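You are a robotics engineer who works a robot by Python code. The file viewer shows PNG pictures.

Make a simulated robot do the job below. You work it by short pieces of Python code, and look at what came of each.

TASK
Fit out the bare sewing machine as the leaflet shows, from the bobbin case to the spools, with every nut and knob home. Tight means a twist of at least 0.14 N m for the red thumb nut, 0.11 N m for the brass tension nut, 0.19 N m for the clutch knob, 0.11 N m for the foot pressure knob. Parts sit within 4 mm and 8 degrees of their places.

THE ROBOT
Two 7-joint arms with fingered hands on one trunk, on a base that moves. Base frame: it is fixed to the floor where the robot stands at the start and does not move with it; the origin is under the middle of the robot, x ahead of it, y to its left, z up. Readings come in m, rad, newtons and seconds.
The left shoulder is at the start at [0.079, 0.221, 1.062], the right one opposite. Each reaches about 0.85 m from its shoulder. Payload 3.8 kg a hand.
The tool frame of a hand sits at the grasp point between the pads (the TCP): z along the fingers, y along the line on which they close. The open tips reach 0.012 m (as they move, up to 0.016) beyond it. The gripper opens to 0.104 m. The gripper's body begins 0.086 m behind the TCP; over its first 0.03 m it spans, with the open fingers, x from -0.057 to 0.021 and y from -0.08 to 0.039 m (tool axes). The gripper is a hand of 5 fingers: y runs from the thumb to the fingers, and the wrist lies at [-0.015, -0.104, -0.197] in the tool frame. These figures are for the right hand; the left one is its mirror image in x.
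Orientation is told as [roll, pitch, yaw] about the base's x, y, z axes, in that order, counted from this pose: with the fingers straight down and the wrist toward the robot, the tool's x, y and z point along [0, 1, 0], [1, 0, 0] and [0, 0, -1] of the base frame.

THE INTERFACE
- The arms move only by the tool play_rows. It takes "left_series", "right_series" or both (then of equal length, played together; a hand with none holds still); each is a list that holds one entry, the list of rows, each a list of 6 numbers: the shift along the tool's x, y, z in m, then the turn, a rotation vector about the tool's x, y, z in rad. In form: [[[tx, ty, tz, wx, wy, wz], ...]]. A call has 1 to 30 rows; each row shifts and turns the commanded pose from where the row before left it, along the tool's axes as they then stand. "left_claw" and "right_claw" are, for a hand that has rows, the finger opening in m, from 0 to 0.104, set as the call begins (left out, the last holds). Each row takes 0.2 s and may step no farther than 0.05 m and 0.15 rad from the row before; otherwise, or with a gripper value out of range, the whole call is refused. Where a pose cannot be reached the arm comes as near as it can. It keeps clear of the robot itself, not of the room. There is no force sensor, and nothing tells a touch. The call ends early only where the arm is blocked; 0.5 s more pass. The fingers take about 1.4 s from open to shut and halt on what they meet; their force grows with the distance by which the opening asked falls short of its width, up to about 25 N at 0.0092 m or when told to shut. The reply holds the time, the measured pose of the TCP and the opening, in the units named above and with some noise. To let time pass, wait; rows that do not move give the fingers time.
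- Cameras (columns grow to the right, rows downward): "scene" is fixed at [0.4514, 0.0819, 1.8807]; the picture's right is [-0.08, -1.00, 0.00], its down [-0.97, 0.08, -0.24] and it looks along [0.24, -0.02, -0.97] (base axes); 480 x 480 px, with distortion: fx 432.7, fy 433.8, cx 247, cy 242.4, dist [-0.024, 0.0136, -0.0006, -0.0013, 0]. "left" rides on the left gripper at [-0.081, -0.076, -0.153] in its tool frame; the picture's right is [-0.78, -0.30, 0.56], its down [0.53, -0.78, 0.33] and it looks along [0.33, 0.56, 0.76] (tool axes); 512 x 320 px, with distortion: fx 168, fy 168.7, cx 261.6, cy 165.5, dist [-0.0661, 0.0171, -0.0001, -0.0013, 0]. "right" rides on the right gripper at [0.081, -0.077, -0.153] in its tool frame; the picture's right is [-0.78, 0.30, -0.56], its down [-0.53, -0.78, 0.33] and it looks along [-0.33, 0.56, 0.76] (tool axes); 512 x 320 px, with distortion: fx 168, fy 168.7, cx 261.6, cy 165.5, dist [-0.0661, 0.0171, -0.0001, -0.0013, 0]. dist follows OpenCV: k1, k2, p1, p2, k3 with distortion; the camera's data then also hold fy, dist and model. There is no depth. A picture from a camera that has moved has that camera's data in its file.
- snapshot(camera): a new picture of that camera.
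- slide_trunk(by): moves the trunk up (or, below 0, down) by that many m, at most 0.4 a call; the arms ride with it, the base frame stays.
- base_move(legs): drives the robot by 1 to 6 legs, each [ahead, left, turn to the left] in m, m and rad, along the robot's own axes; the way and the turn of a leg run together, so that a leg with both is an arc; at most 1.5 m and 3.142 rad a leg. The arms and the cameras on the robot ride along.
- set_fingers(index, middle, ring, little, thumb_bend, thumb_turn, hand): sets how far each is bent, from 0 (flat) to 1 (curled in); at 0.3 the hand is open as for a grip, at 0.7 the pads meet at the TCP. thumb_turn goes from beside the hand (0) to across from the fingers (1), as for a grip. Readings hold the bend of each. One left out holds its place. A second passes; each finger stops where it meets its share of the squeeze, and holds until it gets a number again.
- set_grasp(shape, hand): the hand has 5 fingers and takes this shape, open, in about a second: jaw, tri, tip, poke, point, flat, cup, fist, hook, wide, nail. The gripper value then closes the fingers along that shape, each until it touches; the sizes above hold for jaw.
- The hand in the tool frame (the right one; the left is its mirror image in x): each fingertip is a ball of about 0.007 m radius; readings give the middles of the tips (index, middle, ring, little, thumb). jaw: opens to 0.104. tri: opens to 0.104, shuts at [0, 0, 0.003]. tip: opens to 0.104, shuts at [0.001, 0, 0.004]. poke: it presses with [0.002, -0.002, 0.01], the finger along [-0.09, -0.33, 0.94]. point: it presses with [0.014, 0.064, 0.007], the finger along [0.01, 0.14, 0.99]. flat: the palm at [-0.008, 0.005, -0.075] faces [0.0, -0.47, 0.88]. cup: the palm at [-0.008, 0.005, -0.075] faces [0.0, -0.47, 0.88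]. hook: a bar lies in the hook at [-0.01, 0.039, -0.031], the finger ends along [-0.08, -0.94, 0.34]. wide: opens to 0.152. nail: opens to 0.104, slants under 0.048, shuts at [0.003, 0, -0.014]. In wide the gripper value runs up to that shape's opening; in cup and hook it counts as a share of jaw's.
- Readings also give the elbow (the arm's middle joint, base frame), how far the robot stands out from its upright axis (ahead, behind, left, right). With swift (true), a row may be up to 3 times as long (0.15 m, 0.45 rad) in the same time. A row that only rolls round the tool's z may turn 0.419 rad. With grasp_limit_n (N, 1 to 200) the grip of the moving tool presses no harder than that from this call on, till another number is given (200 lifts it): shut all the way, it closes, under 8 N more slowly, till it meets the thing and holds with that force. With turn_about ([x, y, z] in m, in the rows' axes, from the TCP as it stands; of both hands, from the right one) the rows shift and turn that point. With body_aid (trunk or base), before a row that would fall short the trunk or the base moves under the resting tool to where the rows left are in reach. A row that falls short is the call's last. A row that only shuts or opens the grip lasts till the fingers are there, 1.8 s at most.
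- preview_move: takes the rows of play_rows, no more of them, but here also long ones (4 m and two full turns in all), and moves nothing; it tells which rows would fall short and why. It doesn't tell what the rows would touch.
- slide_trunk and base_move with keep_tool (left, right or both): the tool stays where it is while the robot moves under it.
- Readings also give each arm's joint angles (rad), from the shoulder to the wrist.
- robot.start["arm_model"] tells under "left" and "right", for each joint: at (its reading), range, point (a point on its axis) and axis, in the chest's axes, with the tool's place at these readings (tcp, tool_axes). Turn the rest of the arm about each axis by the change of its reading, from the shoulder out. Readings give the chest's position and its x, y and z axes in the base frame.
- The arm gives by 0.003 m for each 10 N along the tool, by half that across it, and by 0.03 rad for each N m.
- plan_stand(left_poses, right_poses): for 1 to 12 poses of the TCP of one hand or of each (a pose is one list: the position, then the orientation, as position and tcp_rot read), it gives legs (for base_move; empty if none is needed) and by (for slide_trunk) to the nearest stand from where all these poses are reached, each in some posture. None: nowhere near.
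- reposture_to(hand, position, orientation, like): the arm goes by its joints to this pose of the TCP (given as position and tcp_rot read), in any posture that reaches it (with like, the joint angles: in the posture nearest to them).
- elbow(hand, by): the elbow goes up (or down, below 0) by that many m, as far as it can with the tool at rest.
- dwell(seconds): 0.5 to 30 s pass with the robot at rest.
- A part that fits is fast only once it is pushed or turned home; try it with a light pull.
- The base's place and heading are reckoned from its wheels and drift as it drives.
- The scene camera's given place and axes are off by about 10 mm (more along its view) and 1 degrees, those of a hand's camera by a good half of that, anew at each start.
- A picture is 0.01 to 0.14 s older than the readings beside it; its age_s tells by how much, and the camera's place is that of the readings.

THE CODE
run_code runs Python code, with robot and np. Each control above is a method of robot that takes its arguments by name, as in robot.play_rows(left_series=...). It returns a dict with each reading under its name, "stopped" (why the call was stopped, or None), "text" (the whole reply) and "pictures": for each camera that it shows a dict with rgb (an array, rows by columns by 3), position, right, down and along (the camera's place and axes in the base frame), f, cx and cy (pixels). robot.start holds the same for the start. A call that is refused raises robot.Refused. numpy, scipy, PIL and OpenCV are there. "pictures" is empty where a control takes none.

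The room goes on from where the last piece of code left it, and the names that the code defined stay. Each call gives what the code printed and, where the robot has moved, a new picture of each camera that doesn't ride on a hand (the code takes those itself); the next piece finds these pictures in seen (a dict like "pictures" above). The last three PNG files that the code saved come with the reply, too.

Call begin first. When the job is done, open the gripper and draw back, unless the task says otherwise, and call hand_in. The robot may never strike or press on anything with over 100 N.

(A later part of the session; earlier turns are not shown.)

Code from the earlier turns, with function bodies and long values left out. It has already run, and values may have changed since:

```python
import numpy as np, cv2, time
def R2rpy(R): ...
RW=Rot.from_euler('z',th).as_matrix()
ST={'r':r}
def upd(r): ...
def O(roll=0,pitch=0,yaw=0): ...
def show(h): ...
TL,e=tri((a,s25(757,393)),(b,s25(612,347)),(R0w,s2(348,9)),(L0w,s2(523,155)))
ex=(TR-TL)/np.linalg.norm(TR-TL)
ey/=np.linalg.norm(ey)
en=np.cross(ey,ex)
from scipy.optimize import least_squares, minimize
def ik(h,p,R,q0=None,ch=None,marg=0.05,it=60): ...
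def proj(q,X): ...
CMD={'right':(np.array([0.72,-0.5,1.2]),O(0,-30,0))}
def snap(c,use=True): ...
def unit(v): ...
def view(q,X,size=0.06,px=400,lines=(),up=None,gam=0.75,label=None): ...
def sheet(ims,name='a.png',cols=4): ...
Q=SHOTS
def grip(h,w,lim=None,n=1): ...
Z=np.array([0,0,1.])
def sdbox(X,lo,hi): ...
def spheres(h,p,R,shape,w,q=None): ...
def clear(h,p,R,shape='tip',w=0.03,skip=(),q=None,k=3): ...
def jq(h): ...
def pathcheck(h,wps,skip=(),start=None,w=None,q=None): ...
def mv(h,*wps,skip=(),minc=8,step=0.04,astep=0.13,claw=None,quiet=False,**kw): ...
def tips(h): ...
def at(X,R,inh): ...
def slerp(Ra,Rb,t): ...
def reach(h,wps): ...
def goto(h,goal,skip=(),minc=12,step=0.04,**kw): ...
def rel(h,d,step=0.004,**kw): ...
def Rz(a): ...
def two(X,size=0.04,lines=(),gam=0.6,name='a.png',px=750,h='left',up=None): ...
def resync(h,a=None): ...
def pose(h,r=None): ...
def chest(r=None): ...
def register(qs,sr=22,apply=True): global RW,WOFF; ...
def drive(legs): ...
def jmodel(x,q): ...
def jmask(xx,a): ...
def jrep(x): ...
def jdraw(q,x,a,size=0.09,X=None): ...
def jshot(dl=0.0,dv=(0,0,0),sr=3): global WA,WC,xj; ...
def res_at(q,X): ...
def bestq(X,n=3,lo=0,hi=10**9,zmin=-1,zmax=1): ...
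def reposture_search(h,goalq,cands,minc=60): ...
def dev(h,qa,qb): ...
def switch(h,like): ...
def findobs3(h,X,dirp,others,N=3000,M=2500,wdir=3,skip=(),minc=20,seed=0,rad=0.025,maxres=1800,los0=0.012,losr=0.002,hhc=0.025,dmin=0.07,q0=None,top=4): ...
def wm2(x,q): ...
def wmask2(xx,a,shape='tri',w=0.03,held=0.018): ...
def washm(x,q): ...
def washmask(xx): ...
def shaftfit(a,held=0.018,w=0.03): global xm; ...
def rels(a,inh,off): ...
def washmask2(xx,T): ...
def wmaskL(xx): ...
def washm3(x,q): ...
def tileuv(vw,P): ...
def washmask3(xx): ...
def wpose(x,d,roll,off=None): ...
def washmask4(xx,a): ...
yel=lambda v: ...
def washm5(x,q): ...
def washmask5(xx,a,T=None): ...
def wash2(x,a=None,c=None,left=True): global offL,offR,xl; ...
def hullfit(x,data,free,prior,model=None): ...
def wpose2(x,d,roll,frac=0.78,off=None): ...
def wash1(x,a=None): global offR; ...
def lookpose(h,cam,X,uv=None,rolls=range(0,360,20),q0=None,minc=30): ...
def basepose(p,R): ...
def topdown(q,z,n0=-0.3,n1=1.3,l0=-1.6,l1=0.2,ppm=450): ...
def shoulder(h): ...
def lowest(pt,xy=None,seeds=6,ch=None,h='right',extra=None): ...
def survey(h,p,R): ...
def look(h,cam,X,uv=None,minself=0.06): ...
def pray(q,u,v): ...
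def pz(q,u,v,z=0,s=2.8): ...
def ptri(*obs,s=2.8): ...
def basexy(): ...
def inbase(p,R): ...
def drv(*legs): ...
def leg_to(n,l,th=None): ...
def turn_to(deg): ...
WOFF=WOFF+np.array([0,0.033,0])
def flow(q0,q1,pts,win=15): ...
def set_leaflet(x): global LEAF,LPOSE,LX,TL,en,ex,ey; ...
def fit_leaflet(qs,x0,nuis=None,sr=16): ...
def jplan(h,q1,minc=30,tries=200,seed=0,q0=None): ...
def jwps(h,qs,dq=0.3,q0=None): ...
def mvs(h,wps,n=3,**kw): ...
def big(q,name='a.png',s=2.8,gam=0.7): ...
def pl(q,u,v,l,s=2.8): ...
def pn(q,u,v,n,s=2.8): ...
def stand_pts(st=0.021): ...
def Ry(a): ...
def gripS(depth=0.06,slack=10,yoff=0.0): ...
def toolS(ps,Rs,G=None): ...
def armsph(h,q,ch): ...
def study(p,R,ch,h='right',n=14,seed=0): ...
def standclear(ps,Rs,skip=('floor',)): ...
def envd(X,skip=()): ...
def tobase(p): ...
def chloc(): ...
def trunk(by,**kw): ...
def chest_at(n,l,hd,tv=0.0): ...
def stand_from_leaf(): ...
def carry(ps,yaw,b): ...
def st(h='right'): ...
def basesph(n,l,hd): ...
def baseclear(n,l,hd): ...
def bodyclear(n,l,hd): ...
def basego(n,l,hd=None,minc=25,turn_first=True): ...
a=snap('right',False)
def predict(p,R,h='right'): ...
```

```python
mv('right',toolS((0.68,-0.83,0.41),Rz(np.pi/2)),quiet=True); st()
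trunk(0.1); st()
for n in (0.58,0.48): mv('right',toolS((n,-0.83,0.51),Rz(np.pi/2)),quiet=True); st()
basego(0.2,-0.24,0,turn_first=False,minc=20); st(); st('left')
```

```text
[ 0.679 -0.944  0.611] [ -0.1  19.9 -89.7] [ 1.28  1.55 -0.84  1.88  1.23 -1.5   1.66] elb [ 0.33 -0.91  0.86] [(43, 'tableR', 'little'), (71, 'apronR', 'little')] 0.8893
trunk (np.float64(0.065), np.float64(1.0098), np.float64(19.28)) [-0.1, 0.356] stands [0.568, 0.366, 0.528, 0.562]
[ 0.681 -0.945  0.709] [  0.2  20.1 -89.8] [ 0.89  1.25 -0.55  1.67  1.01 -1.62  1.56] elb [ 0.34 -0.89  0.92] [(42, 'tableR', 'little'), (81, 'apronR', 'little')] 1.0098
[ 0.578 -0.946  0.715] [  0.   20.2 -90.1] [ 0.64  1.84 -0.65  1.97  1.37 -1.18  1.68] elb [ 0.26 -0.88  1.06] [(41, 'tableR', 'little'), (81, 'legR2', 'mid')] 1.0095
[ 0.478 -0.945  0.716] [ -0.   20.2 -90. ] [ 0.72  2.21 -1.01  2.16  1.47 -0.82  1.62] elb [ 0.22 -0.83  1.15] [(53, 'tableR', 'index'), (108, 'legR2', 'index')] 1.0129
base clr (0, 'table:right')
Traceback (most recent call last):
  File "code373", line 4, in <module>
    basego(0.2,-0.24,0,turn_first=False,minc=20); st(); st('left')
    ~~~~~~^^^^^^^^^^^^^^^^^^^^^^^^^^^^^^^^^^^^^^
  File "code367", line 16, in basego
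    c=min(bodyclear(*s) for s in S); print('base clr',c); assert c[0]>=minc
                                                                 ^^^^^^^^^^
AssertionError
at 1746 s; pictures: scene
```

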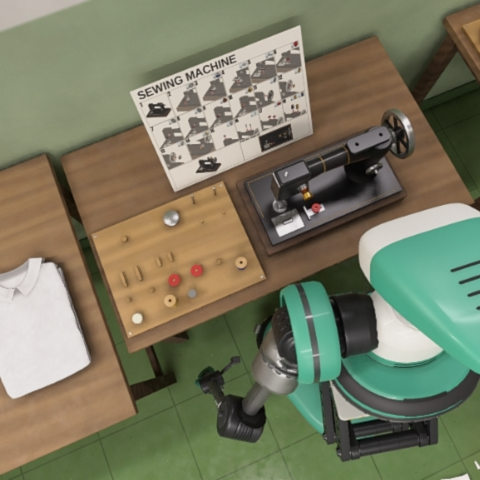

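```python
mv('right',toolS((0.62,-0.83,0.52),Rz(np.pi/2)),quiet=True); st()
upd(robot.elbow(hand='right',by=-0.14)); st()
for n in (0.52,0.42,0.32): mv('right',toolS((n,-0.84,0.52),Rz(np.pi/2)),quiet=True); st()
basego(0.15,-0.24,0,turn_first=False,minc=20); st(); st('left')
```

```text
[ 0.619 -0.947  0.726] [ -0.1  20.2 -90.1] [ 0.54  1.61 -0.39  1.86  1.26 -1.4   1.64] elb [ 0.28 -0.89  1.01] [(41, 'tableR', 'little'), (83, 'legR2', 'little')] 1.0131
[ 0.617 -0.944  0.722] [ -0.3  20.3 -90. ] [ 0.43  1.58 -0.29  1.85  1.24 -1.41  1.64] elb [ 0.28 -0.89  1.01] [(41, 'tableR', 'little'), (82, 'legR2', 'little')] 1.0198
[ 0.52  -0.955  0.724] [  0.1  19.9 -90.1] [ 0.61  2.11 -0.82  2.06  1.5  -0.91  1.64] elb [ 0.24 -0.85  1.14] [(35, 'tableR', 'index'), (81, 'legR2', 'index')] 1.0174
[ 0.42  -0.954  0.724] [  0.1  19.9 -90.1] [ 0.73  2.37 -1.18  2.21  1.52 -0.65  1.5 ] elb [ 0.21 -0.8   1.18] [(92, 'tableR', 'index'), (149, 'legR2', 'index')] 1.0174
OFF [-0.0005  0.0024  0.0042] [-0.0041 -0.0009 -0.002 ]
time_s: 1751.9
left_position: [0.3436, 0.1771, 0.2748]
left_tcp_rot: [0.149, 0.613, 0.706]
left_grip_width: 0.0042
left_shape: tip
left_bend: [0.67, 0.93, 0.95, 0.96, 0.69, 1.0]
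left_fingertips: [[-0.001, 0.0088, 0.0041], [0.0094, -0.0039, -0.0468], [0.025, -0.0072, -0.0556], [0.036, -0.0081, -0.061
[ 0.32  -0.954  0.727] [  0.1  19.8 -90.1] [ 0.84  2.55 -1.49  2.24  1.61 -0.47  1.19] elb [ 0.18 -0.75  1.2 ] [(145, 'tableR', 'cam'), (223, 'table', 'cam')] 1.0139
base clr (47, 'stool')
None [ 0.147 -0.241 -0.262]
None [ 0.151 -0.239  0.001]
[ 0.334 -0.802  0.726] [ -0.2  19.9 -75. ] [ 0.83  2.55 -1.49  2.24  1.6  -0.47  1.19] elb [ 0.15 -0.65  1.2 ] [(189, 'table', 'cam'), (223, 'apron', 'cam')] 1.0149
[0.128 0.205 0.273] [ 8.6 35.2 37.2] [-0.48  0.54 -0.05  1.08  0.72 -0.35  0.29] elb [0.09 0.13 0.81] [(247, 'side', 'arm'), (252, 'sideleg', 'cam')] 1.0149
at 1755 s; pictures: scene
```

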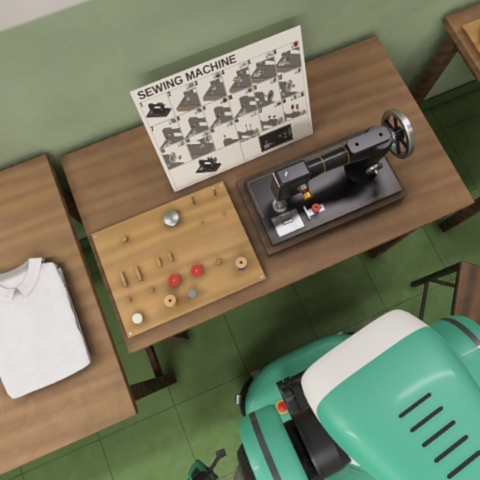

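```python
basego(-0.25,-0.1,0)
for p in [(0.35,-0.5,0.72),(0.48,-0.46,0.66),(0.5,-0.42,0.58)]:
    mv('right',inbase(p,O(0,20,-75)),quiet=True); st()
upd(robot.elbow(hand='right',by=-0.1)); st()
```

```text
base clr (117, 'stool')
None [-0.252 -0.101 -0.002]
[ 0.097 -0.601  0.72 ] [  0.1  20.1 -75.4] [ 0.64  2.2  -0.92  2.17  1.48 -0.84  1.68] elb [-0.18 -0.57  1.15] [(252, 'stool', 'index'), (391, 'table', 'cam')] 1.0147
[ 0.229 -0.563  0.66 ] [  0.1  20.1 -75.4] [ 0.5   1.39 -0.4   1.8   1.04 -1.42  1.66] elb [-0.11 -0.61  0.94] [(196, 'stool', 'ring'), (249, 'table', 'cam')] 1.0148
[ 0.247 -0.524  0.581] [  0.2  20.2 -75.2] [ 0.58  1.11 -0.52  1.68  0.8  -1.43  1.69] elb [-0.09 -0.58  0.87] [(145, 'stool', 'ring'), (216, 'table', 'cam')] 1.0148
[ 0.247 -0.524  0.581] [  0.2  20.2 -75.2] [ 0.39  0.66  0.    1.68  0.38 -1.66  1.35] elb [-0.1  -0.5   0.77] [(144, 'stool', 'ring'), (216, 'table', 'cam')] 1.0145
at 1764 s; pictures: scene
```

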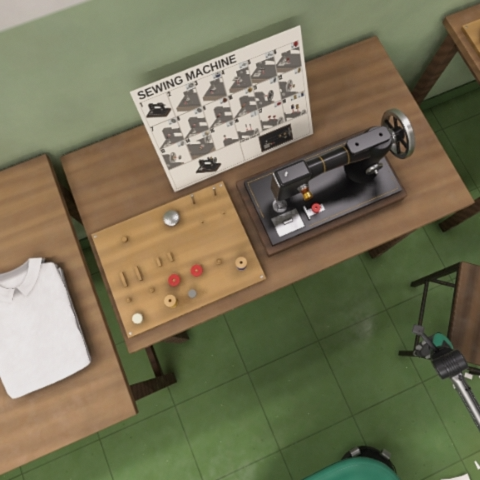

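```python
trunk(-0.1)
upd(robot.set_grasp(shape='nail',hand='left'))
NT={}
for w in (0.104,0.08,0.06,0.048,0.04,0.03,0.02):
    grip('left',w); NT[w]=tips('left'); print(w,ST['r']['left_grip_width'],ST['r']['left_bend'],(NT[w][[0,1,4]]*1e3).round(1).tolist(), np.linalg.norm(NT[w][0]-[0.015,-0.104,-0.197]).round(4))
```

```text
trunk (np.float64(0.1217), np.float64(0.8914), np.float64(30.73)) [-0.001, 0.456] stands [0.538, 0.358, 0.528, 0.495]
0.104 0.0954 [0.32, 0.93, 0.95, 0.96, 0.33, 0.97] [[-0.3, 55.0, 4.3], [9.4, -3.9, -46.8], [0.8, -59.3, 2.1]] 0.257
0.08 0.0784 [0.39, 0.93, 0.95, 0.96, 0.4, 0.99] [[-1.3, 47.2, 4.2], [9.4, -3.9, -46.8], [-0.2, -47.5, 3.6]] 0.2522
0.06 0.0603 [0.51, 0.93, 0.95, 0.96, 0.38, 1.0] [[0.2, 36.9, -4.6], [9.4, -3.9, -46.8], [-0.5, -38.6, -6.1]] 0.2389
0.048 0.0472 [0.6, 0.93, 0.96, 0.97, 0.39, 1.0] [[-0.8, 31.1, -13.8], [8.8, -3.9, -48.0], [-1.0, -30.0, -13.9]] 0.2282
0.04 0.0403 [0.66, 0.93, 0.95, 0.96, 0.43, 1.0] [[-1.0, 26.3, -13.3], [8.8, -3.9, -48.0], [-1.2, -26.8, -14.5]] 0.2258
0.03 0.0303 [0.7, 0.93, 0.95, 0.96, 0.5, 1.0] [[-1.6, 21.4, -14.4], [8.4, -3.8, -47.0], [-1.8, -22.8, -15.5]] 0.2221
0.02 0.0197 [0.72, 0.93, 0.95, 0.96, 0.5, 1.0] [[-3.3, 17.0, -13.1], [8.4, -3.8, -47.0], [-2.8, -18.0, -15.5]] 0.2209
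at 1776 s; pictures: scene
```

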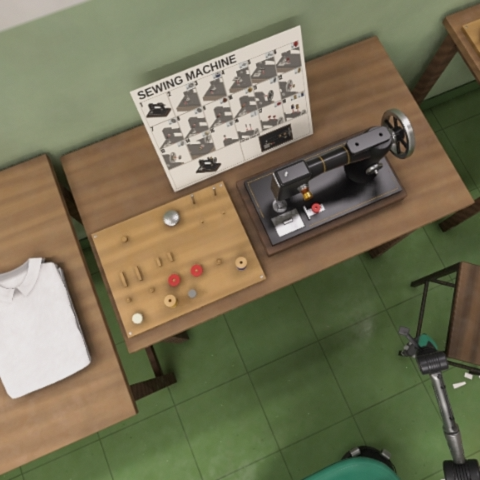

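```python
sl=shoulder('left'); print(tobase(sl))
for name,pt in [('w.104',NT[0.104][0]),('w.08',NT[0.08][0]),('w.06',NT[0.06][0]),('w.048',NT[0.048][0]),('point',np.array([-0.014,0.064,0.0]))]:
    for xy in (None,(0.2,0.33),(0.27,0.3)):
        X,q,p,R=lowest(pt,None if xy is None else inbase((*xy,0),np.eye(3))[0][:2],seeds=3,h='left')
        print(name,tobase(X).round(4),q.round(2),'down in tool',(R.T@-Z).round(2))
```

```text
[0.155  0.2218 0.8707]
w.104 [ 0.155   0.2218 -0.0096] [ 0.45 -0.05  0.54  0.19 -0.45 -0.13  0.55] down in tool [-0.06  0.62  0.78]
w.104 [ 0.1999  0.3298 -0.0018] [ 0.58  0.22 -1.44  0.2  -0.37 -0.11 -0.02] down in tool [-0.06  0.72  0.7 ]
w.104 [0.2698 0.2999 0.0014] [ 0.66  0.19 -1.46  0.19 -0.69 -0.1   0.1 ] down in tool [-0.13  0.72  0.68]
w.08 [ 0.155   0.2218 -0.0049] [ 0.45 -0.05  0.52  0.19 -0.57 -0.12  0.74] down in tool [-0.06  0.6   0.8 ]
w.08 [0.1999 0.3298 0.003 ] [ 0.5   0.07  0.52  0.19 -0.49 -0.13  0.86] down in tool [-0.1   0.49  0.87]
w.08 [0.2698 0.2998 0.0062] [ 0.59  0.03  0.61  0.19 -0.48 -0.13  0.89] down in tool [0.   0.48 0.88]
w.06 [0.155  0.2218 0.0084] [ 0.45 -0.05  0.53  0.19 -0.61 -0.11  0.82] down in tool [-0.06  0.59  0.8 ]
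w.06 [0.1999 0.3298 0.0164] [ 0.5   0.07  0.49  0.18 -0.75 -0.11  1.09] down in tool [-0.11  0.47  0.88]
w.06 [0.2698 0.2998 0.0197] [ 0.65  0.19 -1.33  0.19 -0.64 -0.04 -0.37] down in tool [-0.09  0.71  0.7 ]
w.048 [0.155  0.2218 0.0192] [ 0.45 -0.05  0.54  0.19 -0.65 -0.12  0.83] down in tool [-0.07  0.59  0.8 ]
w.048 [0.1999 0.3298 0.0272] [ 0.67  0.18 -2.54  0.19 -2.76  0.02  1.2 ] down in tool [0.05 0.53 0.84]
w.048 [0.2698 0.2998 0.0306] [ 0.58  0.05  0.41  0.18 -0.73 -0.12  1.12] down in tool [-0.04  0.45  0.89]
point [ 0.155   0.2218 -0.0132] [ 0.45 -0.05  0.52  0.19 -0.69 -0.18  0.6 ] down in tool [-0.11  0.65  0.76]
point [ 0.1999  0.3298 -0.0054] [ 0.58  0.22 -1.53  0.19 -0.74 -0.18  0.58] down in tool [-0.15  0.73  0.66]
point [ 0.2698  0.2998 -0.0022] [ 0.66  0.19 -1.48  0.19 -0.68 -0.18  0.61] down in tool [-0.24  0.69  0.68]
at 1776 s; pictures: none, as the robot has not moved
```

```python
grip('left',0.104); IT=tips('left')[0]; print(IT)
def scoopR(az,dn=(0.0,0.68,0.73)):
    "tool orientation: dn (tool axes) points down, the finger curls toward azimuth az"
    d=unit(dn); f=unit(np.array([0,-1.,0])-d*(-d[1])); s=np.cross(d,f); A=np.c_[f,s,d]
    fw=np.array([np.cos(az),np.sin(az),0]); B=np.c_[fw,np.cross(-Z,fw),-Z]; return B@A.T
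P=inbase((0.2,0.33,0.022),np.eye(3))[0]
for az in range(-180,180,30):
    R=scoopR(np.radians(az)); p=at(P-[0,0,0.015],R,IT); best=min((ik('left',p,R,np.array([0.55,0.15,q3,0.3,q5,0,0]),marg=0.03) for q3 in(-1,0,1) for q5 in(-1,1)),key=lambda t:t[1])
    print(az,round(best[1],4),best[0].round(2))
```

```text
[-0.0007  0.0583  0.0021]
-180 0.0001 [ 0.66  0.26 -1.9   0.12 -0.59  0.24  2.47]
-150 0.0002 [ 0.53  0.13  0.75  0.24  0.18 -0.42 -0.4 ]
-120 0.0001 [ 0.58  0.17  1.14  0.09  0.05 -0.36 -0.15]
-90 0.0001 [ 0.41  0.3  -0.49  0.38  1.37 -0.29  0.76]
-60 0.0001 [ 0.56 -0.05  1.51  0.44  0.06 -0.48  0.52]
-30 0.0 [ 0.62 -0.09  1.74  0.49  0.03 -0.46  0.85]
0 0.0001 [ 0.34  0.29 -0.52  0.52 -2.44  0.15 -0.11]
30 0.0 [ 0.73  0.39 -2.06  0.53 -0.34 -0.19 -0.26]
60 0.0002 [ 0.61  0.41 -1.52  0.51  0.17 -0.19 -0.74]
90 0.0 [ 0.59  0.39 -1.39  0.47  0.5  -0.22 -0.67]
120 0.0 [ 0.43  0.21 -0.19  0.42  0.32 -0.35 -1.13]
150 0.0001 [ 0.54  0.33 -0.95  0.35  0.97 -0.29 -0.51]
at 1781 s; pictures: scene
```

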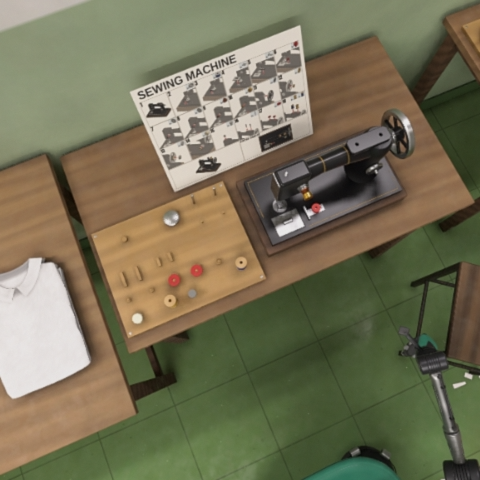

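```python
R=scoopR(np.radians(-30)); print(np.degrees(R2rpy(R))); P0=inbase((0.22,0.33,0.007),np.eye(3))[0]
Rc=CMD['left'][1]; wps=[(at(P0+[-0.05,0.08,0.1],slerp(Rc,R,0.5),IT),slerp(Rc,R,0.5)),(at(P0+[0,0.02,0.07],R,IT),R)]
print(pathcheck('left',wps),reach('left',wps))
mv('left',*wps); st('left')
for dz in (0.012,0.004,0.0,-0.004,-0.008): print(dz,reach('left',[(at(P0+Z*dz,R,IT),R)]))
```

```text
[  0.      42.9691 150.    ]
((70.2, 'floor', 'index'), (442.2, 'arm', 'arm'), 0.0) True
mv left (70.2, 'floor', 'index') (442.2, 'arm', 'arm')
[0.005 0.225 0.117] [  0.5  42.7 150.4] [-0.01  0.2   0.11  1.16  0.51 -0.6   2.21] elb [-0.22  0.18  0.61] [(100, 'floor', 'index'), (437, 'sideleg', 'cam')] 0.8907
0.012 True
0.004 True
0.0 True
-0.004 True
-0.008 False
at 1787 s; pictures: scene
```

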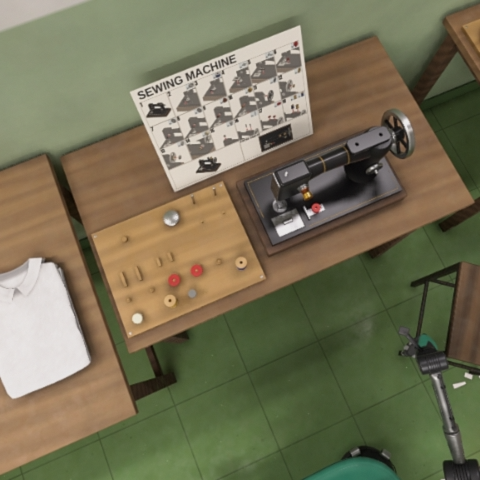

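```python
mv('left',(at(P0+Z*0.012,R,IT),R),skip=('floor',),quiet=True,step=0.02); st('left')
def tipw(h='left',i=0):
    p,Rr=pose(h); return p+Rr@tips(h)[i]
def avgtip(h='left',n=4):
    T=[];B=[]
    for k in range(n):
        upd(robot.dwell(seconds=0.5)); T.append(tipw(h)); B.append(tips(h)[0])
    return np.mean(T,0),np.mean(B,0)
for dz in (0.006,0.003,0.002,0.001,0.0,-0.001,-0.002):
    rel('left',at(P0+Z*dz,R,IT)-CMD['left'][0],step=0.002); t,b_=avgtip(n=2); print(dz,((t-P0)*1e3).round(1),(b_*1e3).round(1),ST['r']['left_bend'][0],jq('left')[3].round(2))
a=snap('left',False); big(a)
rel('left',(0,0,0.03),step=0.01)
```

```text
[0.004 0.205 0.059] [  0.3  42.9 150.2] [ 0.25  0.2  -0.04  0.66  0.7  -0.35  2.05] elb [-0.15  0.18  0.59] [(41, 'floor', 'index'), (437, 'sideleg', 'cam')] 0.8905
0.006 [ 0.4 -0.4  6.1] [-0.7 58.3  2.1] 0.31 0.58
0.003 [-0.7 -1.   2.2] [-0.7 58.3  2.1] 0.31 0.52
0.002 [-0.8  0.6  1. ] [-0.7 58.3  2.1] 0.31 0.51
0.001 [ 1.9 -2.7  0.9] [-0.1 54.4  3.8] 0.33 0.48
0.0 [ 2.  -0.8  1.6] [ 0.1 54.8  3.4] 0.33 0.46
-0.001 [ 1.5 -2.   2.1] [ 1.2 51.9  3.7] 0.35 0.42
STOPPED: stopped (left hand): the arm was blocked; the commanded pose is now the measured one
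-0.002 [ 2.1 -1.6 -0.5] [ 0.4 47.4  5.5] 0.37 0.38
at 1804 s; pictures: scene, a.png
```

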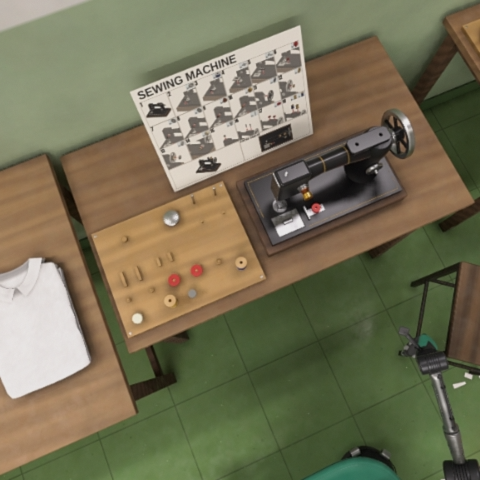

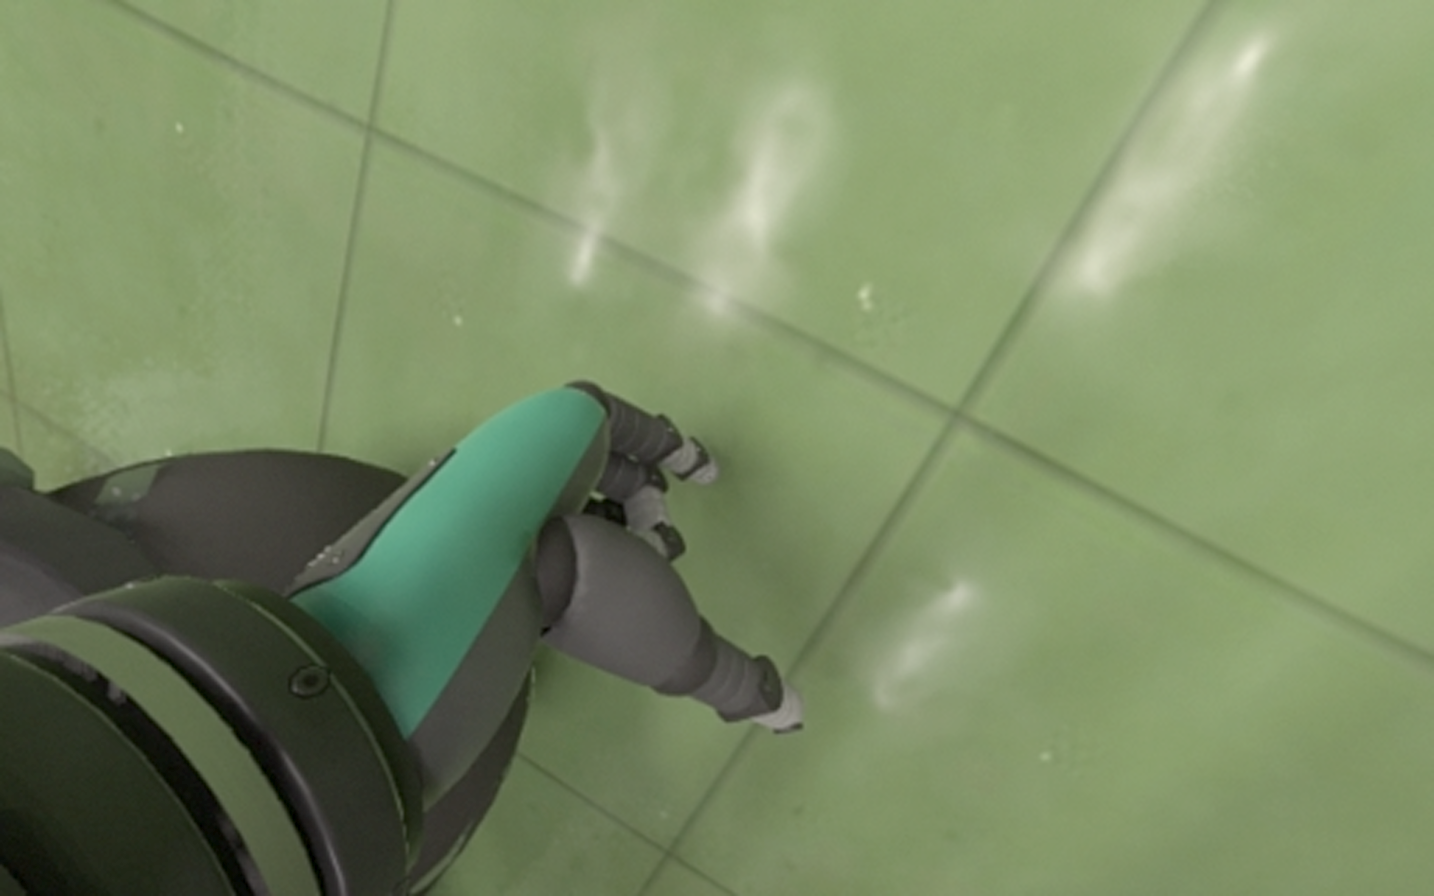

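```python
CMD['left']=pose('left'); rel('left',(0,0.03,0.08),step=0.03); upd(robot.set_grasp(shape='tip',hand='left')); grip('left',0.004)
trunk(0.15)
for h,g,ql in [('left',inbase((0.53,0.20,1.1),O(0,-45,-25)),[0.63,1.2,0.6,2.0,1.3,-1.1,0.3]),('right',inbase((0.53,-0.24,1.12),O(0,-45,15)),[0.9,1.0,0.3,2.0,1.3,-1.2,0.2])]:
    q1,e=ik(h,*g,np.array(ql),marg=0.1); print(h,q1.round(2),e,jq(h).round(2))
    qs=jplan(h,q1,minc=50); wps=jwps(h,qs,dq=0.15); wps[-1]=g; mvs(h,wps,minc=40,quiet=True); st(h)
```

```text
trunk (np.float64(0.0442), np.float64(1.0725), np.float64(14.08)) [-0.15, 0.306] stands [0.538, 0.358, 0.407, 0.495]
left [ 0.65  1.15  0.09  2.36  1.06 -0.89  0.47] 2.8293032342953113e-05 [-0.03  0.02  0.44  1.    0.28 -0.75  2.  ]
[0.28  0.097 1.101] [  0.1 -44.9 -25.1] [ 0.28  1.56  0.35  2.36  1.07 -0.56  0.75] elb [-0.14  0.41  1.07] [(315, 'side', 'ring'), (423, 'sideleg', 'ring')] 1.0709
right [ 0.72  0.99  0.17  2.37  0.93 -1.16  0.48] 6.745200279081787e-05 [ 0.45  0.26  0.27  1.57 -0.05 -1.68  0.99]
[ 0.276 -0.344  1.122] [ -0.4 -45.1  15.2] [ 0.85  0.52  0.22  2.38  0.76 -1.49  0.18] elb [-0.   -0.47  0.87] [(407, 'stool', 'arm'), (450, 'table', 'thumb')] 1.0709
at 1831 s; pictures: scene
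```

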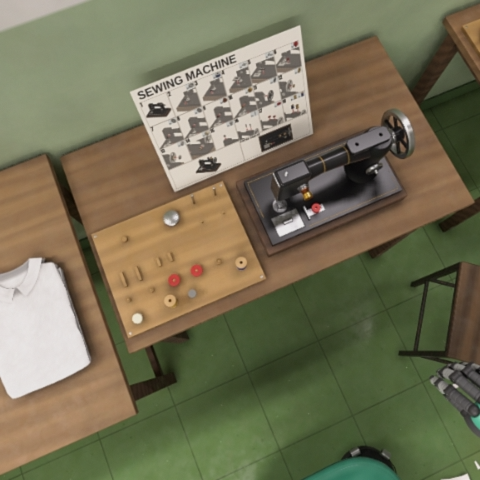

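```python
upd(robot.elbow(hand='left',by=-0.12)); st('left')
print(bodyclear(0.27,-0.23,0)); drive([leg_to(0.27,-0.23)])
REF=[snap('left'),snap('right')]; print([(q['id'],q['nm']) for q in REF],basexy())
sheet([big(q,None,s=2) for q in REF],'a.png',1)
```

```text
[0.281 0.097 1.101] [  0.2 -44.9 -25.2] [ 0.7   1.11  0.07  2.36  1.06 -0.93  0.45] elb [-0.09  0.38  0.96] [(315, 'side', 'ring'), (423, 'sideleg', 'ring')] 1.0702
(55, 'table:right')
None [0.3273, -0.1482, 0.314]
reg [  9.73   8.06 -42.53] n [2, 2] med px 0.03 nuis [ 0.1 -0.1  0.2 -0.6 -0.3  0.2 -0.1  0.1 -0.1  0.2  0.3  0. ]
right (array([-0.3,  0.1,  0.4]), array([-0.0003, -0.    ,  0.002 ])) 0 None
right p [ 0.7929 -0.4705  1.1199] rpy [  0.  -45.   12.4] w 0.0032 q [ 0.85  0.52  0.22  2.38  0.76 -1.49  0.18] t 1837.5
left (array([-0.2, -0.1, -0.4]), array([-0.    , -0.001 ,  0.0005])) 0 None
left p [ 0.8151 -0.0311  1.1012] rpy [  0.2 -44.9 -27.8] w 0.0046 q [ 0.7   1.11  0.07  2.36  1.06 -0.93  0.46] t 1837.5
chest [ 0.3195 -0.2065  1.0704]
[(832, 0), (833, 0)] (np.float64(0.2768676014659707), np.float64(-0.20467098053116656), np.float64(-0.04602258779075616))
at 1837 s; pictures: scene, a.png
```

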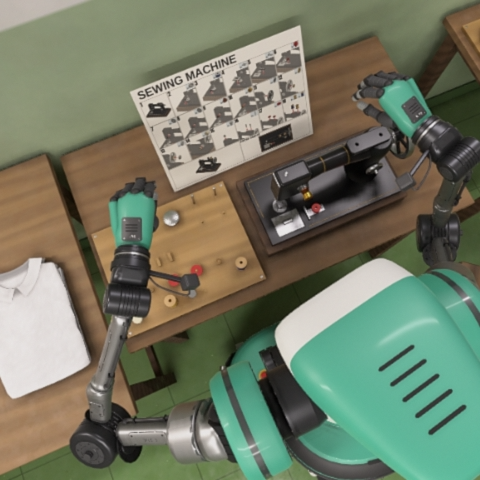

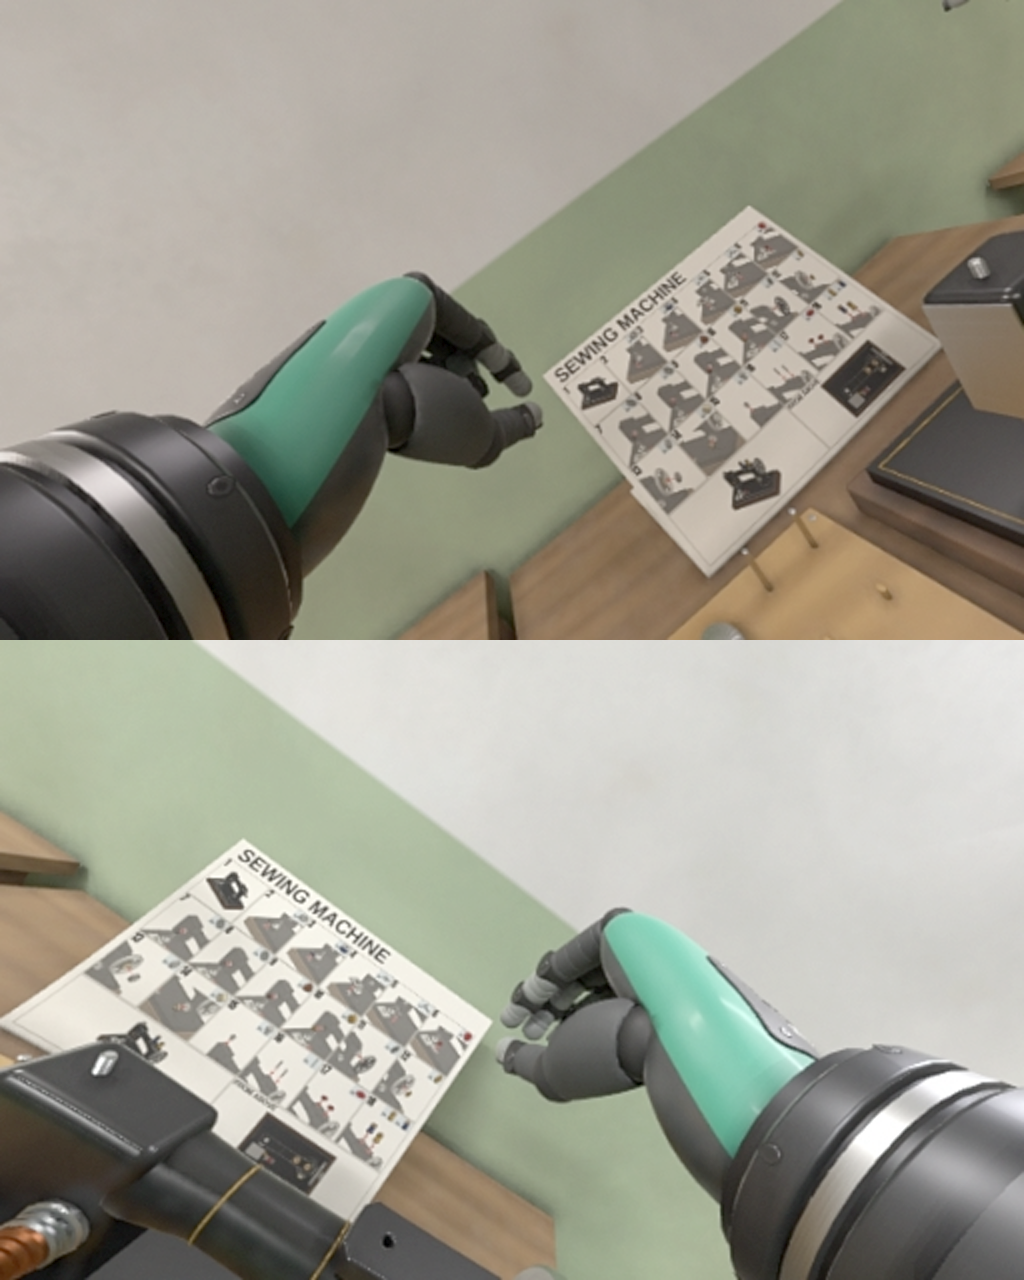

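```python
def shiftW(x):
    global RW,WOFF
    c0=np.array([0.75,-0.25,0]); Rd=Rz(x[2]); WOFF=c0+Rd@(WOFF-c0)+np.r_[x[:2],0]; RW=RW@Rd.T
    for h in CMD: CMD[h]=(c0+Rd@(CMD[h][0]-c0)+np.r_[x[:2],0],Rd@CMD[h][1])
def coarse(obs,s=2):
    "obs: (shot, 3D point, u, v); planar drift"
    c0=np.array([0.75,-0.25,0])
    def F(x):
        Rd=Rz(x[2]); return np.concatenate([proj(q,((np.array(X)-c0-np.r_[x[:2],0])@Rd+c0)[None])[0]-((np.array([u,v])+0.5)/s-0.5) for q,X,u,v in obs])
    r=least_squares(F,np.zeros(3),x_scale=0.01); print('coarse',(r.x*1e3).round(1),r.fun.round(1)); return r.x
a,b=REF; TR_=TL+ex*0.423; BL_=TL+ey*0.3
x=coarse([(a,TL,543,376),(a,TR_,750,206),(a,BL_,709,577),(b,TL,244,199),(b,TR_,490,380)])
shiftW(x); print(basexy())
register([snap('left',False),snap('right',False)])
for h in CMD: print(h,resync(h),Q[-1]['nm']); show(h)
print(basexy())
```

```text
coarse [-9.1  7.6 62.3] [ 0.   0.6 -0.7  0.7 -0.7 -0.2 -1.2  1.   1.1  1.9]
(np.float64(0.26582936229029813), np.float64(-0.22662805298774805), np.float64(0.016278757176121754))
reg [ 0.47 -3.64 -5.05] n [134, 132] med px 0.03 nuis [ 0.2 -0.1  0.4 -0.8 -1.3 -0.1 -0.2  0.1 -0.3 -1.1 -1.4  0.6]
right (array([-0.2,  0.1, -0.1]), array([ 0.0011,  0.0011, -0.0007])) 132
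right p [ 0.7968 -0.4637  1.1199] rpy [  0.  -45.   15.7] w 0.0032 q [ 0.85  0.52  0.22  2.38  0.76 -1.49  0.18] t 1837.5
left (array([ 0.1, -0.2,  0.3]), array([0.0008, 0.001 , 0.    ])) 134
left p [ 0.7939 -0.0237  1.1012] rpy [  0.2 -44.9 -24.5] w 0.0046 q [ 0.7   1.11  0.07  2.36  1.06 -0.93  0.46] t 1837.5
(np.float64(0.2664265248227879), np.float64(-0.22782007686964367), np.float64(0.011225260284747256))
at 1837 s; pictures: none, as the robot has not moved
```

```python
REF=[snap('left'),snap('right')]; REFP=[('left',CMD['left']),('right',CMD['right'])]
mv('left',((0.76,-0.02,1.0),O(0,-20,-25)),quiet=True); mv('right',((0.76,-0.44,1.1),O(0,-15,25)),quiet=True)
REF+=[snap('left'),snap('right')]; REFP+=[('left',CMD['left']),('right',CMD['right'])]; print([(q['id'],q['nm']) for q in REF])
sheet([big(q,None,s=2) for q in REF[2:]],'a.png',1)
```

```text
[(838, 134), (839, 132), (840, 134), (841, 128)]
at 1840 s; pictures: scene, a.png
```

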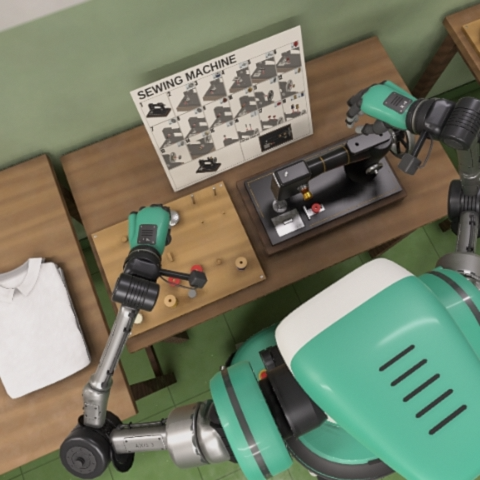

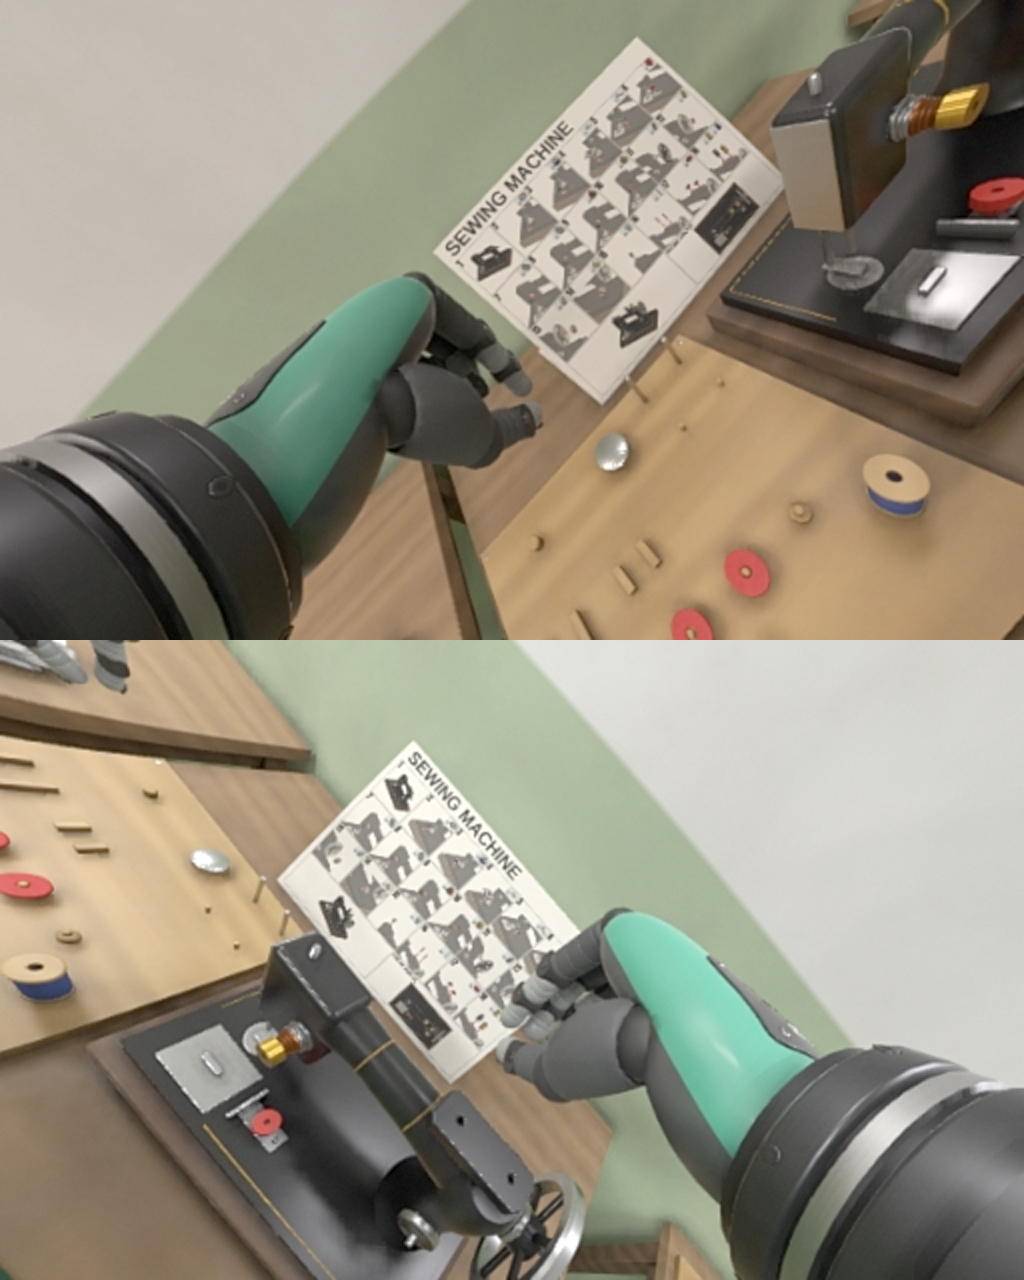

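```python
trunk(0.1); mv('right',((0.78,-0.46,1.24),O(0,-30,-15)),quiet=True); mv('left',((0.80,-0.12,1.12),O(0,-40,-55)),quiet=True)
basego(0.325,-0.16,25,minc=25)
for h in CMD: CMD[h]=pose(h)
register([snap('left',False),snap('right',False)])
for h in CMD: print(h,resync(h),Q[-1]['nm']); st(h)
print(basexy())
```

```text
trunk (np.float64(0.0066), np.float64(1.1772), np.float64(6.6)) [-0.25, 0.207] stands [0.54, 0.389, 0.559, 0.515]
base clr (70, 'top:right')
None [ 0.268 -0.23   0.434]
None [ 0.328 -0.159  0.432]
reg [-0.29  0.16  1.52] n [129, 125] med px 0.03 nuis [-0.3  0.3 -0.7  0.6 -0.7 -0.3  0.3 -1.4 -0.4 -0.2 -1.1  0.1]
right (array([ 0.2, -1.1, -0.6]), array([ 0.0005, -0.0004,  0.0026])) 125
[ 0.886 -0.157  1.243] [  0.2 -30.3   9.4] [ 1.35  0.81 -0.53  2.2   0.55 -1.91  0.86] elb [ 0.73 -0.43  1.13] [(70, 'top', 'arm'), (87, 'arm', 'arm')] 1.1766
left (array([-0.3,  0.1, -0.8]), array([-0.0003,  0.0002, -0.0008])) 129
[0.765 0.159 1.121] [ -0.1 -40.6 -30.8] [ 0.75  0.8  -0.31  1.99  1.54 -0.9  -0.34] elb [0.32 0.31 1.02] [(142, 'side', 'arm'), (260, 'sideleg', 'arm')] 1.1766
(np.float64(0.3278577093331479), np.float64(-0.15972296512001963), np.float64(0.43374142495223666))
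at 1849 s; pictures: scene
```

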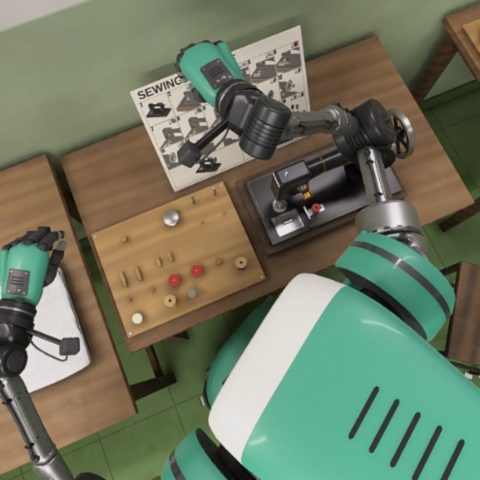

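```python
PS0,RS0=stand_from_leaf()
def gpose(depth,pitch,back=0.0015):
    p,R=toolS(PS0,RS0,gripS(depth,30-pitch)); return p-en*back,R
def sheetclear(p,R,w):
    X,a_,N=spheres('right',p,R,'jaw',w); d=sdbox(np.stack([(X-TL)@ex,(X-TL)@ey,(X-TL)@en],-1),[0,0,-0.003],[0.425,0.3,0.0])-a_; return round(d.min()*1e3,1),N[d.argmin()]
GP=[(-0.03,-5),(0.0,0),(0.02,8),(0.04,16),(0.055,21),(0.068,24)]
q=jq('right')
for d,pt in GP:
    p,R=gpose(d,pt); q,e=ik('right',p,R,q); print(d,pt,p.round(3),q.round(2),round(e,4),clear('right',p,R,'jaw',0.04,('leaf',),q,k=2),sheetclear(p,R,0.04))
TE=TL+ex*0.2115
for cam in [(0.95,0.03,1.1),(0.92,0.02,1.12),(0.9,0.0,1.15)]:
    L=lookpose('left',cam,TE,uv=(400,140),minc=30); print(cam,len(L),[(p.round(3),np.degrees(R2rpy(R)).round(0),q.round(2)) for p,R,q in L[:2]])
```

```text
-0.03 -5 [ 1.087 -0.261  1.049] [ 1.16  0.82 -0.54  1.39  0.63 -1.47  0.57] 0.0 [(6.4, 'wall', 'ring'), (35.4, 'top', 'arm')] (np.float64(16.8), 'thumb')
0.0 0 [ 1.072 -0.261  1.023] [ 1.13  0.82 -0.54  1.39  0.67 -1.51  0.57] 0.0 [(17.5, 'wall', 'little'), (29.8, 'top', 'arm')] (np.float64(13.2), 'thumb')
0.02 8 [ 1.063 -0.261  1.005] [ 1.17  0.78 -0.55  1.28  0.72 -1.59  0.52] 0.0 [(20.7, 'wall', 'little'), (34.4, 'top', 'arm')] (np.float64(13.4), 'little')
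0.04 16 [ 1.053 -0.261  0.988] [ 1.22  0.73 -0.57  1.15  0.75 -1.66  0.47] 0.0 [(25.0, 'wall', 'little'), (42.7, 'top', 'arm')] (np.float64(15.9), 'little')
0.055 21 [ 1.046 -0.261  0.975] [ 1.24  0.7  -0.59  1.06  0.77 -1.69  0.44] 0.0 [(28.7, 'wall', 'little'), (48.1, 'top', 'arm')] (np.float64(16.7), 'thumb')
0.068 24 [ 1.04  -0.261  0.963] [ 1.24  0.69 -0.59  1.03  0.79 -1.71  0.43] 0.0 [(31.4, 'wall', 'little'), (48.7, 'top', 'arm')] (np.float64(11.3), 'palm')
(0.95, 0.03, 1.1) 3 [(array([ 0.908, -0.107,  0.976]), array([-77.,  60.,   8.]), array([ 1.16, -0.12, -0.7 ,  0.84,  1.35, -1.32,  1.36])), (array([ 0.887, -0.125,  1.012]), array([-96.,  78.,  -6.]), array([ 1.15, -0.12, -0.67,  0.93,  1.42, -1.45,  1.74]))]
(0.92, 0.02, 1.12) 5 [(array([ 0.937, -0.077,  0.958]), array([-62.,  31.,  15.]), array([ 1.11, -0.06, -0.73,  0.96,  1.15, -1.1 ,  1.05])), (array([ 0.903, -0.101,  0.975]), array([-67.,  50.,  18.]), array([ 1.06, -0.05, -0.72,  1.11,  1.17, -1.26,  1.44]))]
(0.9, 0.0, 1.15) 7 [(array([ 0.978, -0.045,  0.983]), array([-49.,   4.,  13.]), array([ 1.18, -0.06, -0.76,  0.95,  1.02, -0.92,  0.7 ])), (array([ 0.939, -0.067,  0.977]), array([-54.,  22.,  20.]), array([ 1.1 , -0.03, -0.74,  1.12,  0.96, -1.11,  1.1 ]))]
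at 1849 s; pictures: none, as the robot has not moved
```

```python
trunk(0.04)
L=lookpose('left',(0.88,0.07,1.17),TE,uv=(400,140),minc=55); print([(p.round(3),np.degrees(R2rpy(R)).round(0),q.round(2)) for p,R,q in L[:2]])
goto('left',L[0][:2]); st('left')
grip('right',0.032)
mv('right',((1.0,-0.261,1.12),O(0,-5,1.2)),((1.062,-0.261,1.05),O(0,0,1.2))); st()
print(resync('right'),Q[-1]['nm'])
a,c=two(TE,0.25,gam=0.8)
```

```text
trunk (np.float64(-0.0067), np.float64(1.2169), np.float64(4.39)) [-0.289, 0.168] stands [0.572, 0.379, 0.488, 0.452]
[(array([1.006, 0.033, 1.033]), array([-40., -18.,  -1.]), array([ 1.3 , -0.1 , -0.61,  0.47,  1.46, -0.81, -0.33])), (array([0.969, 0.023, 1.01 ]), array([-48.,  -2.,   8.]), array([ 1.15,  0.01, -0.67,  0.81,  1.24, -0.91,  0.28]))]
mv left (85.9, 'leaf', 'index') (216.3, 'cam', 'index')
[1.004 0.034 1.033] [-39.6 -18.6  -0.8] [ 1.29 -0.11 -0.55  0.48  1.4  -0.82 -0.33] elb [0.53 0.13 1.14] [(99, 'wall', 'little'), (246, 'side', 'little')] 1.2164
mv right (22.6, 'leaf', 'index') (212.6, 'cam', 'cam')
[ 1.061 -0.261  1.053] [0.1 0.  1.2] [ 0.97  0.64 -0.26  1.39  0.44 -1.58  0.44] elb [ 0.7  -0.41  1.09] [(38, 'wall', 'little'), (44, 'top', 'arm')] 1.2164
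(array([-1.1, -1.2,  2.2]), array([-0.0009,  0.0004,  0.0006])) 127
nm 134 127 vp-cmd [-0.8 -0.1  0.1] w 0.0046 [ -1.2   9.2   4.   -0.2 -10.    2.6]
at 1856 s; pictures: scene, a.png
```

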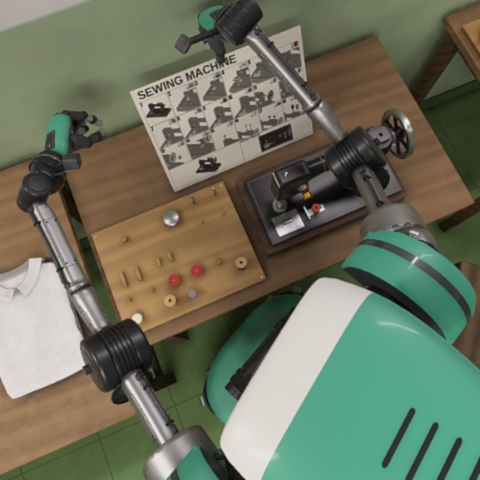

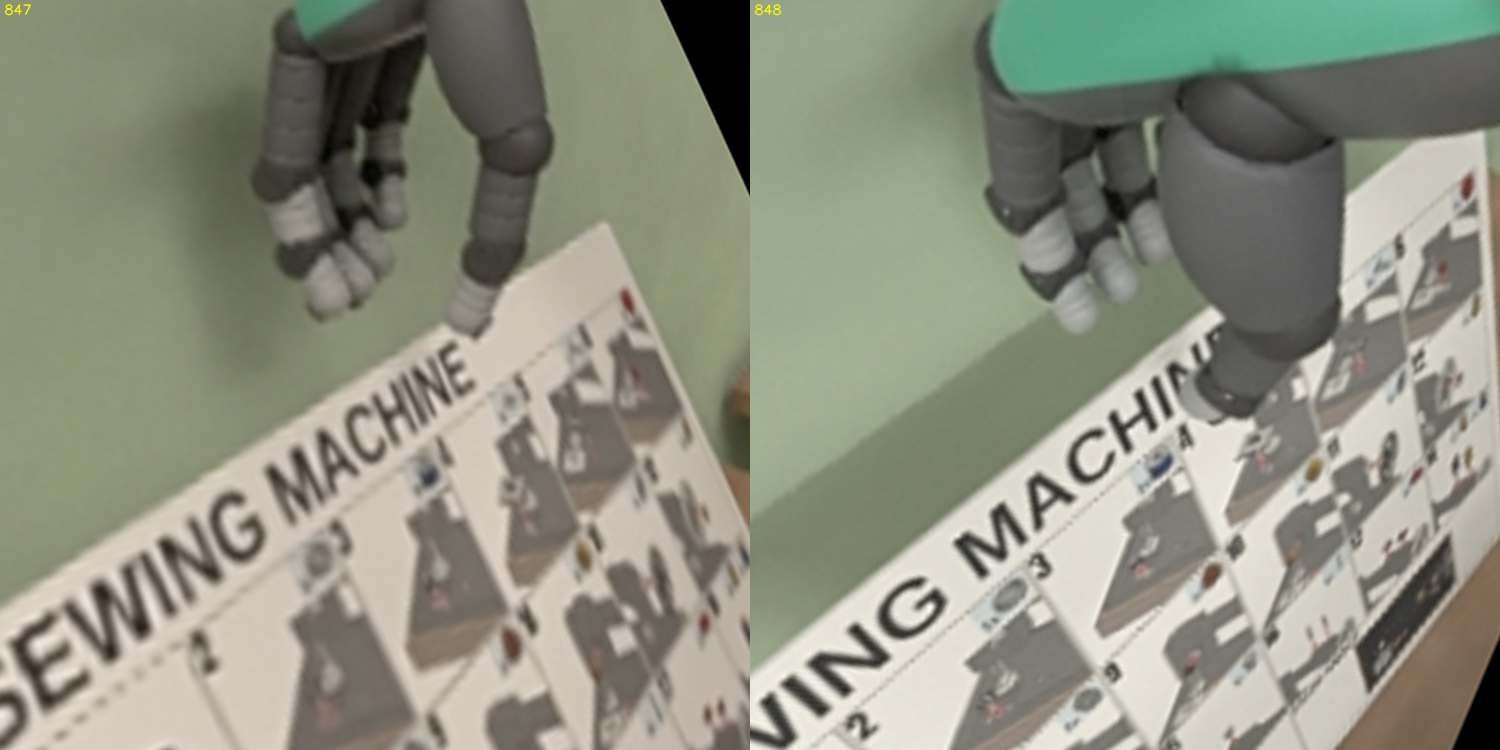

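```python
for d,pt in [(0.0,2),(0.015,7),(0.03,13)]:
    mv('right',gpose(d,pt),skip=('leaf',),step=0.006,astep=0.03,quiet=True); a=snap('left'); c=snap('right')
    print(d,a['nm'],(a['dx'][:3]*1e3).round(1),c['nm'],((c['vp']-CMD['right'][0])*1e3).round(1),(tips('right')[:,1]*1e3).round(1)); st()
sheet([view(q,TE,0.25,750,gam=0.8) for q in(a,c)],'a.png',2)
```

```text
0.0 131 [-0.2 -0.2 -0.7] 128 [1.4 0.3 0. ] [ 22.1  22.5  23.8  26.1 -23.6]
[ 1.075 -0.26   1.024] [-0.3  2.1  1.2] [ 0.98  0.61 -0.28  1.28  0.42 -1.52  0.41] elb [ 0.7  -0.4   1.08] [(24, 'wall', 'little'), (47, 'top', 'arm')] 1.2164
0.015 131 [-0.2 -0.2 -0.6] 124 [ 0.6  0.2 -0.2] [ 22.1  22.5  23.8  26.1 -23.6]
[ 1.066 -0.26   1.009] [-0.2  6.8  1.2] [ 1.    0.59 -0.29  1.23  0.45 -1.56  0.39] elb [ 0.71 -0.4   1.09] [(28, 'wall', 'little'), (51, 'top', 'arm')] 1.2164
0.03 129 [-0.2 -0.1 -0.6] 117 [ 1.5  0.4 -1.3] [ 22.1  22.5  23.8  26.1 -23.6]
[ 1.061 -0.26   0.996] [-0.3 13.   1.1] [ 1.05  0.56 -0.3   1.11  0.46 -1.61  0.36] elb [ 0.71 -0.39  1.1 ] [(26, 'wall', 'little'), (55, 'head', 'arm')] 1.2164
at 1860 s; pictures: scene, a.png
```

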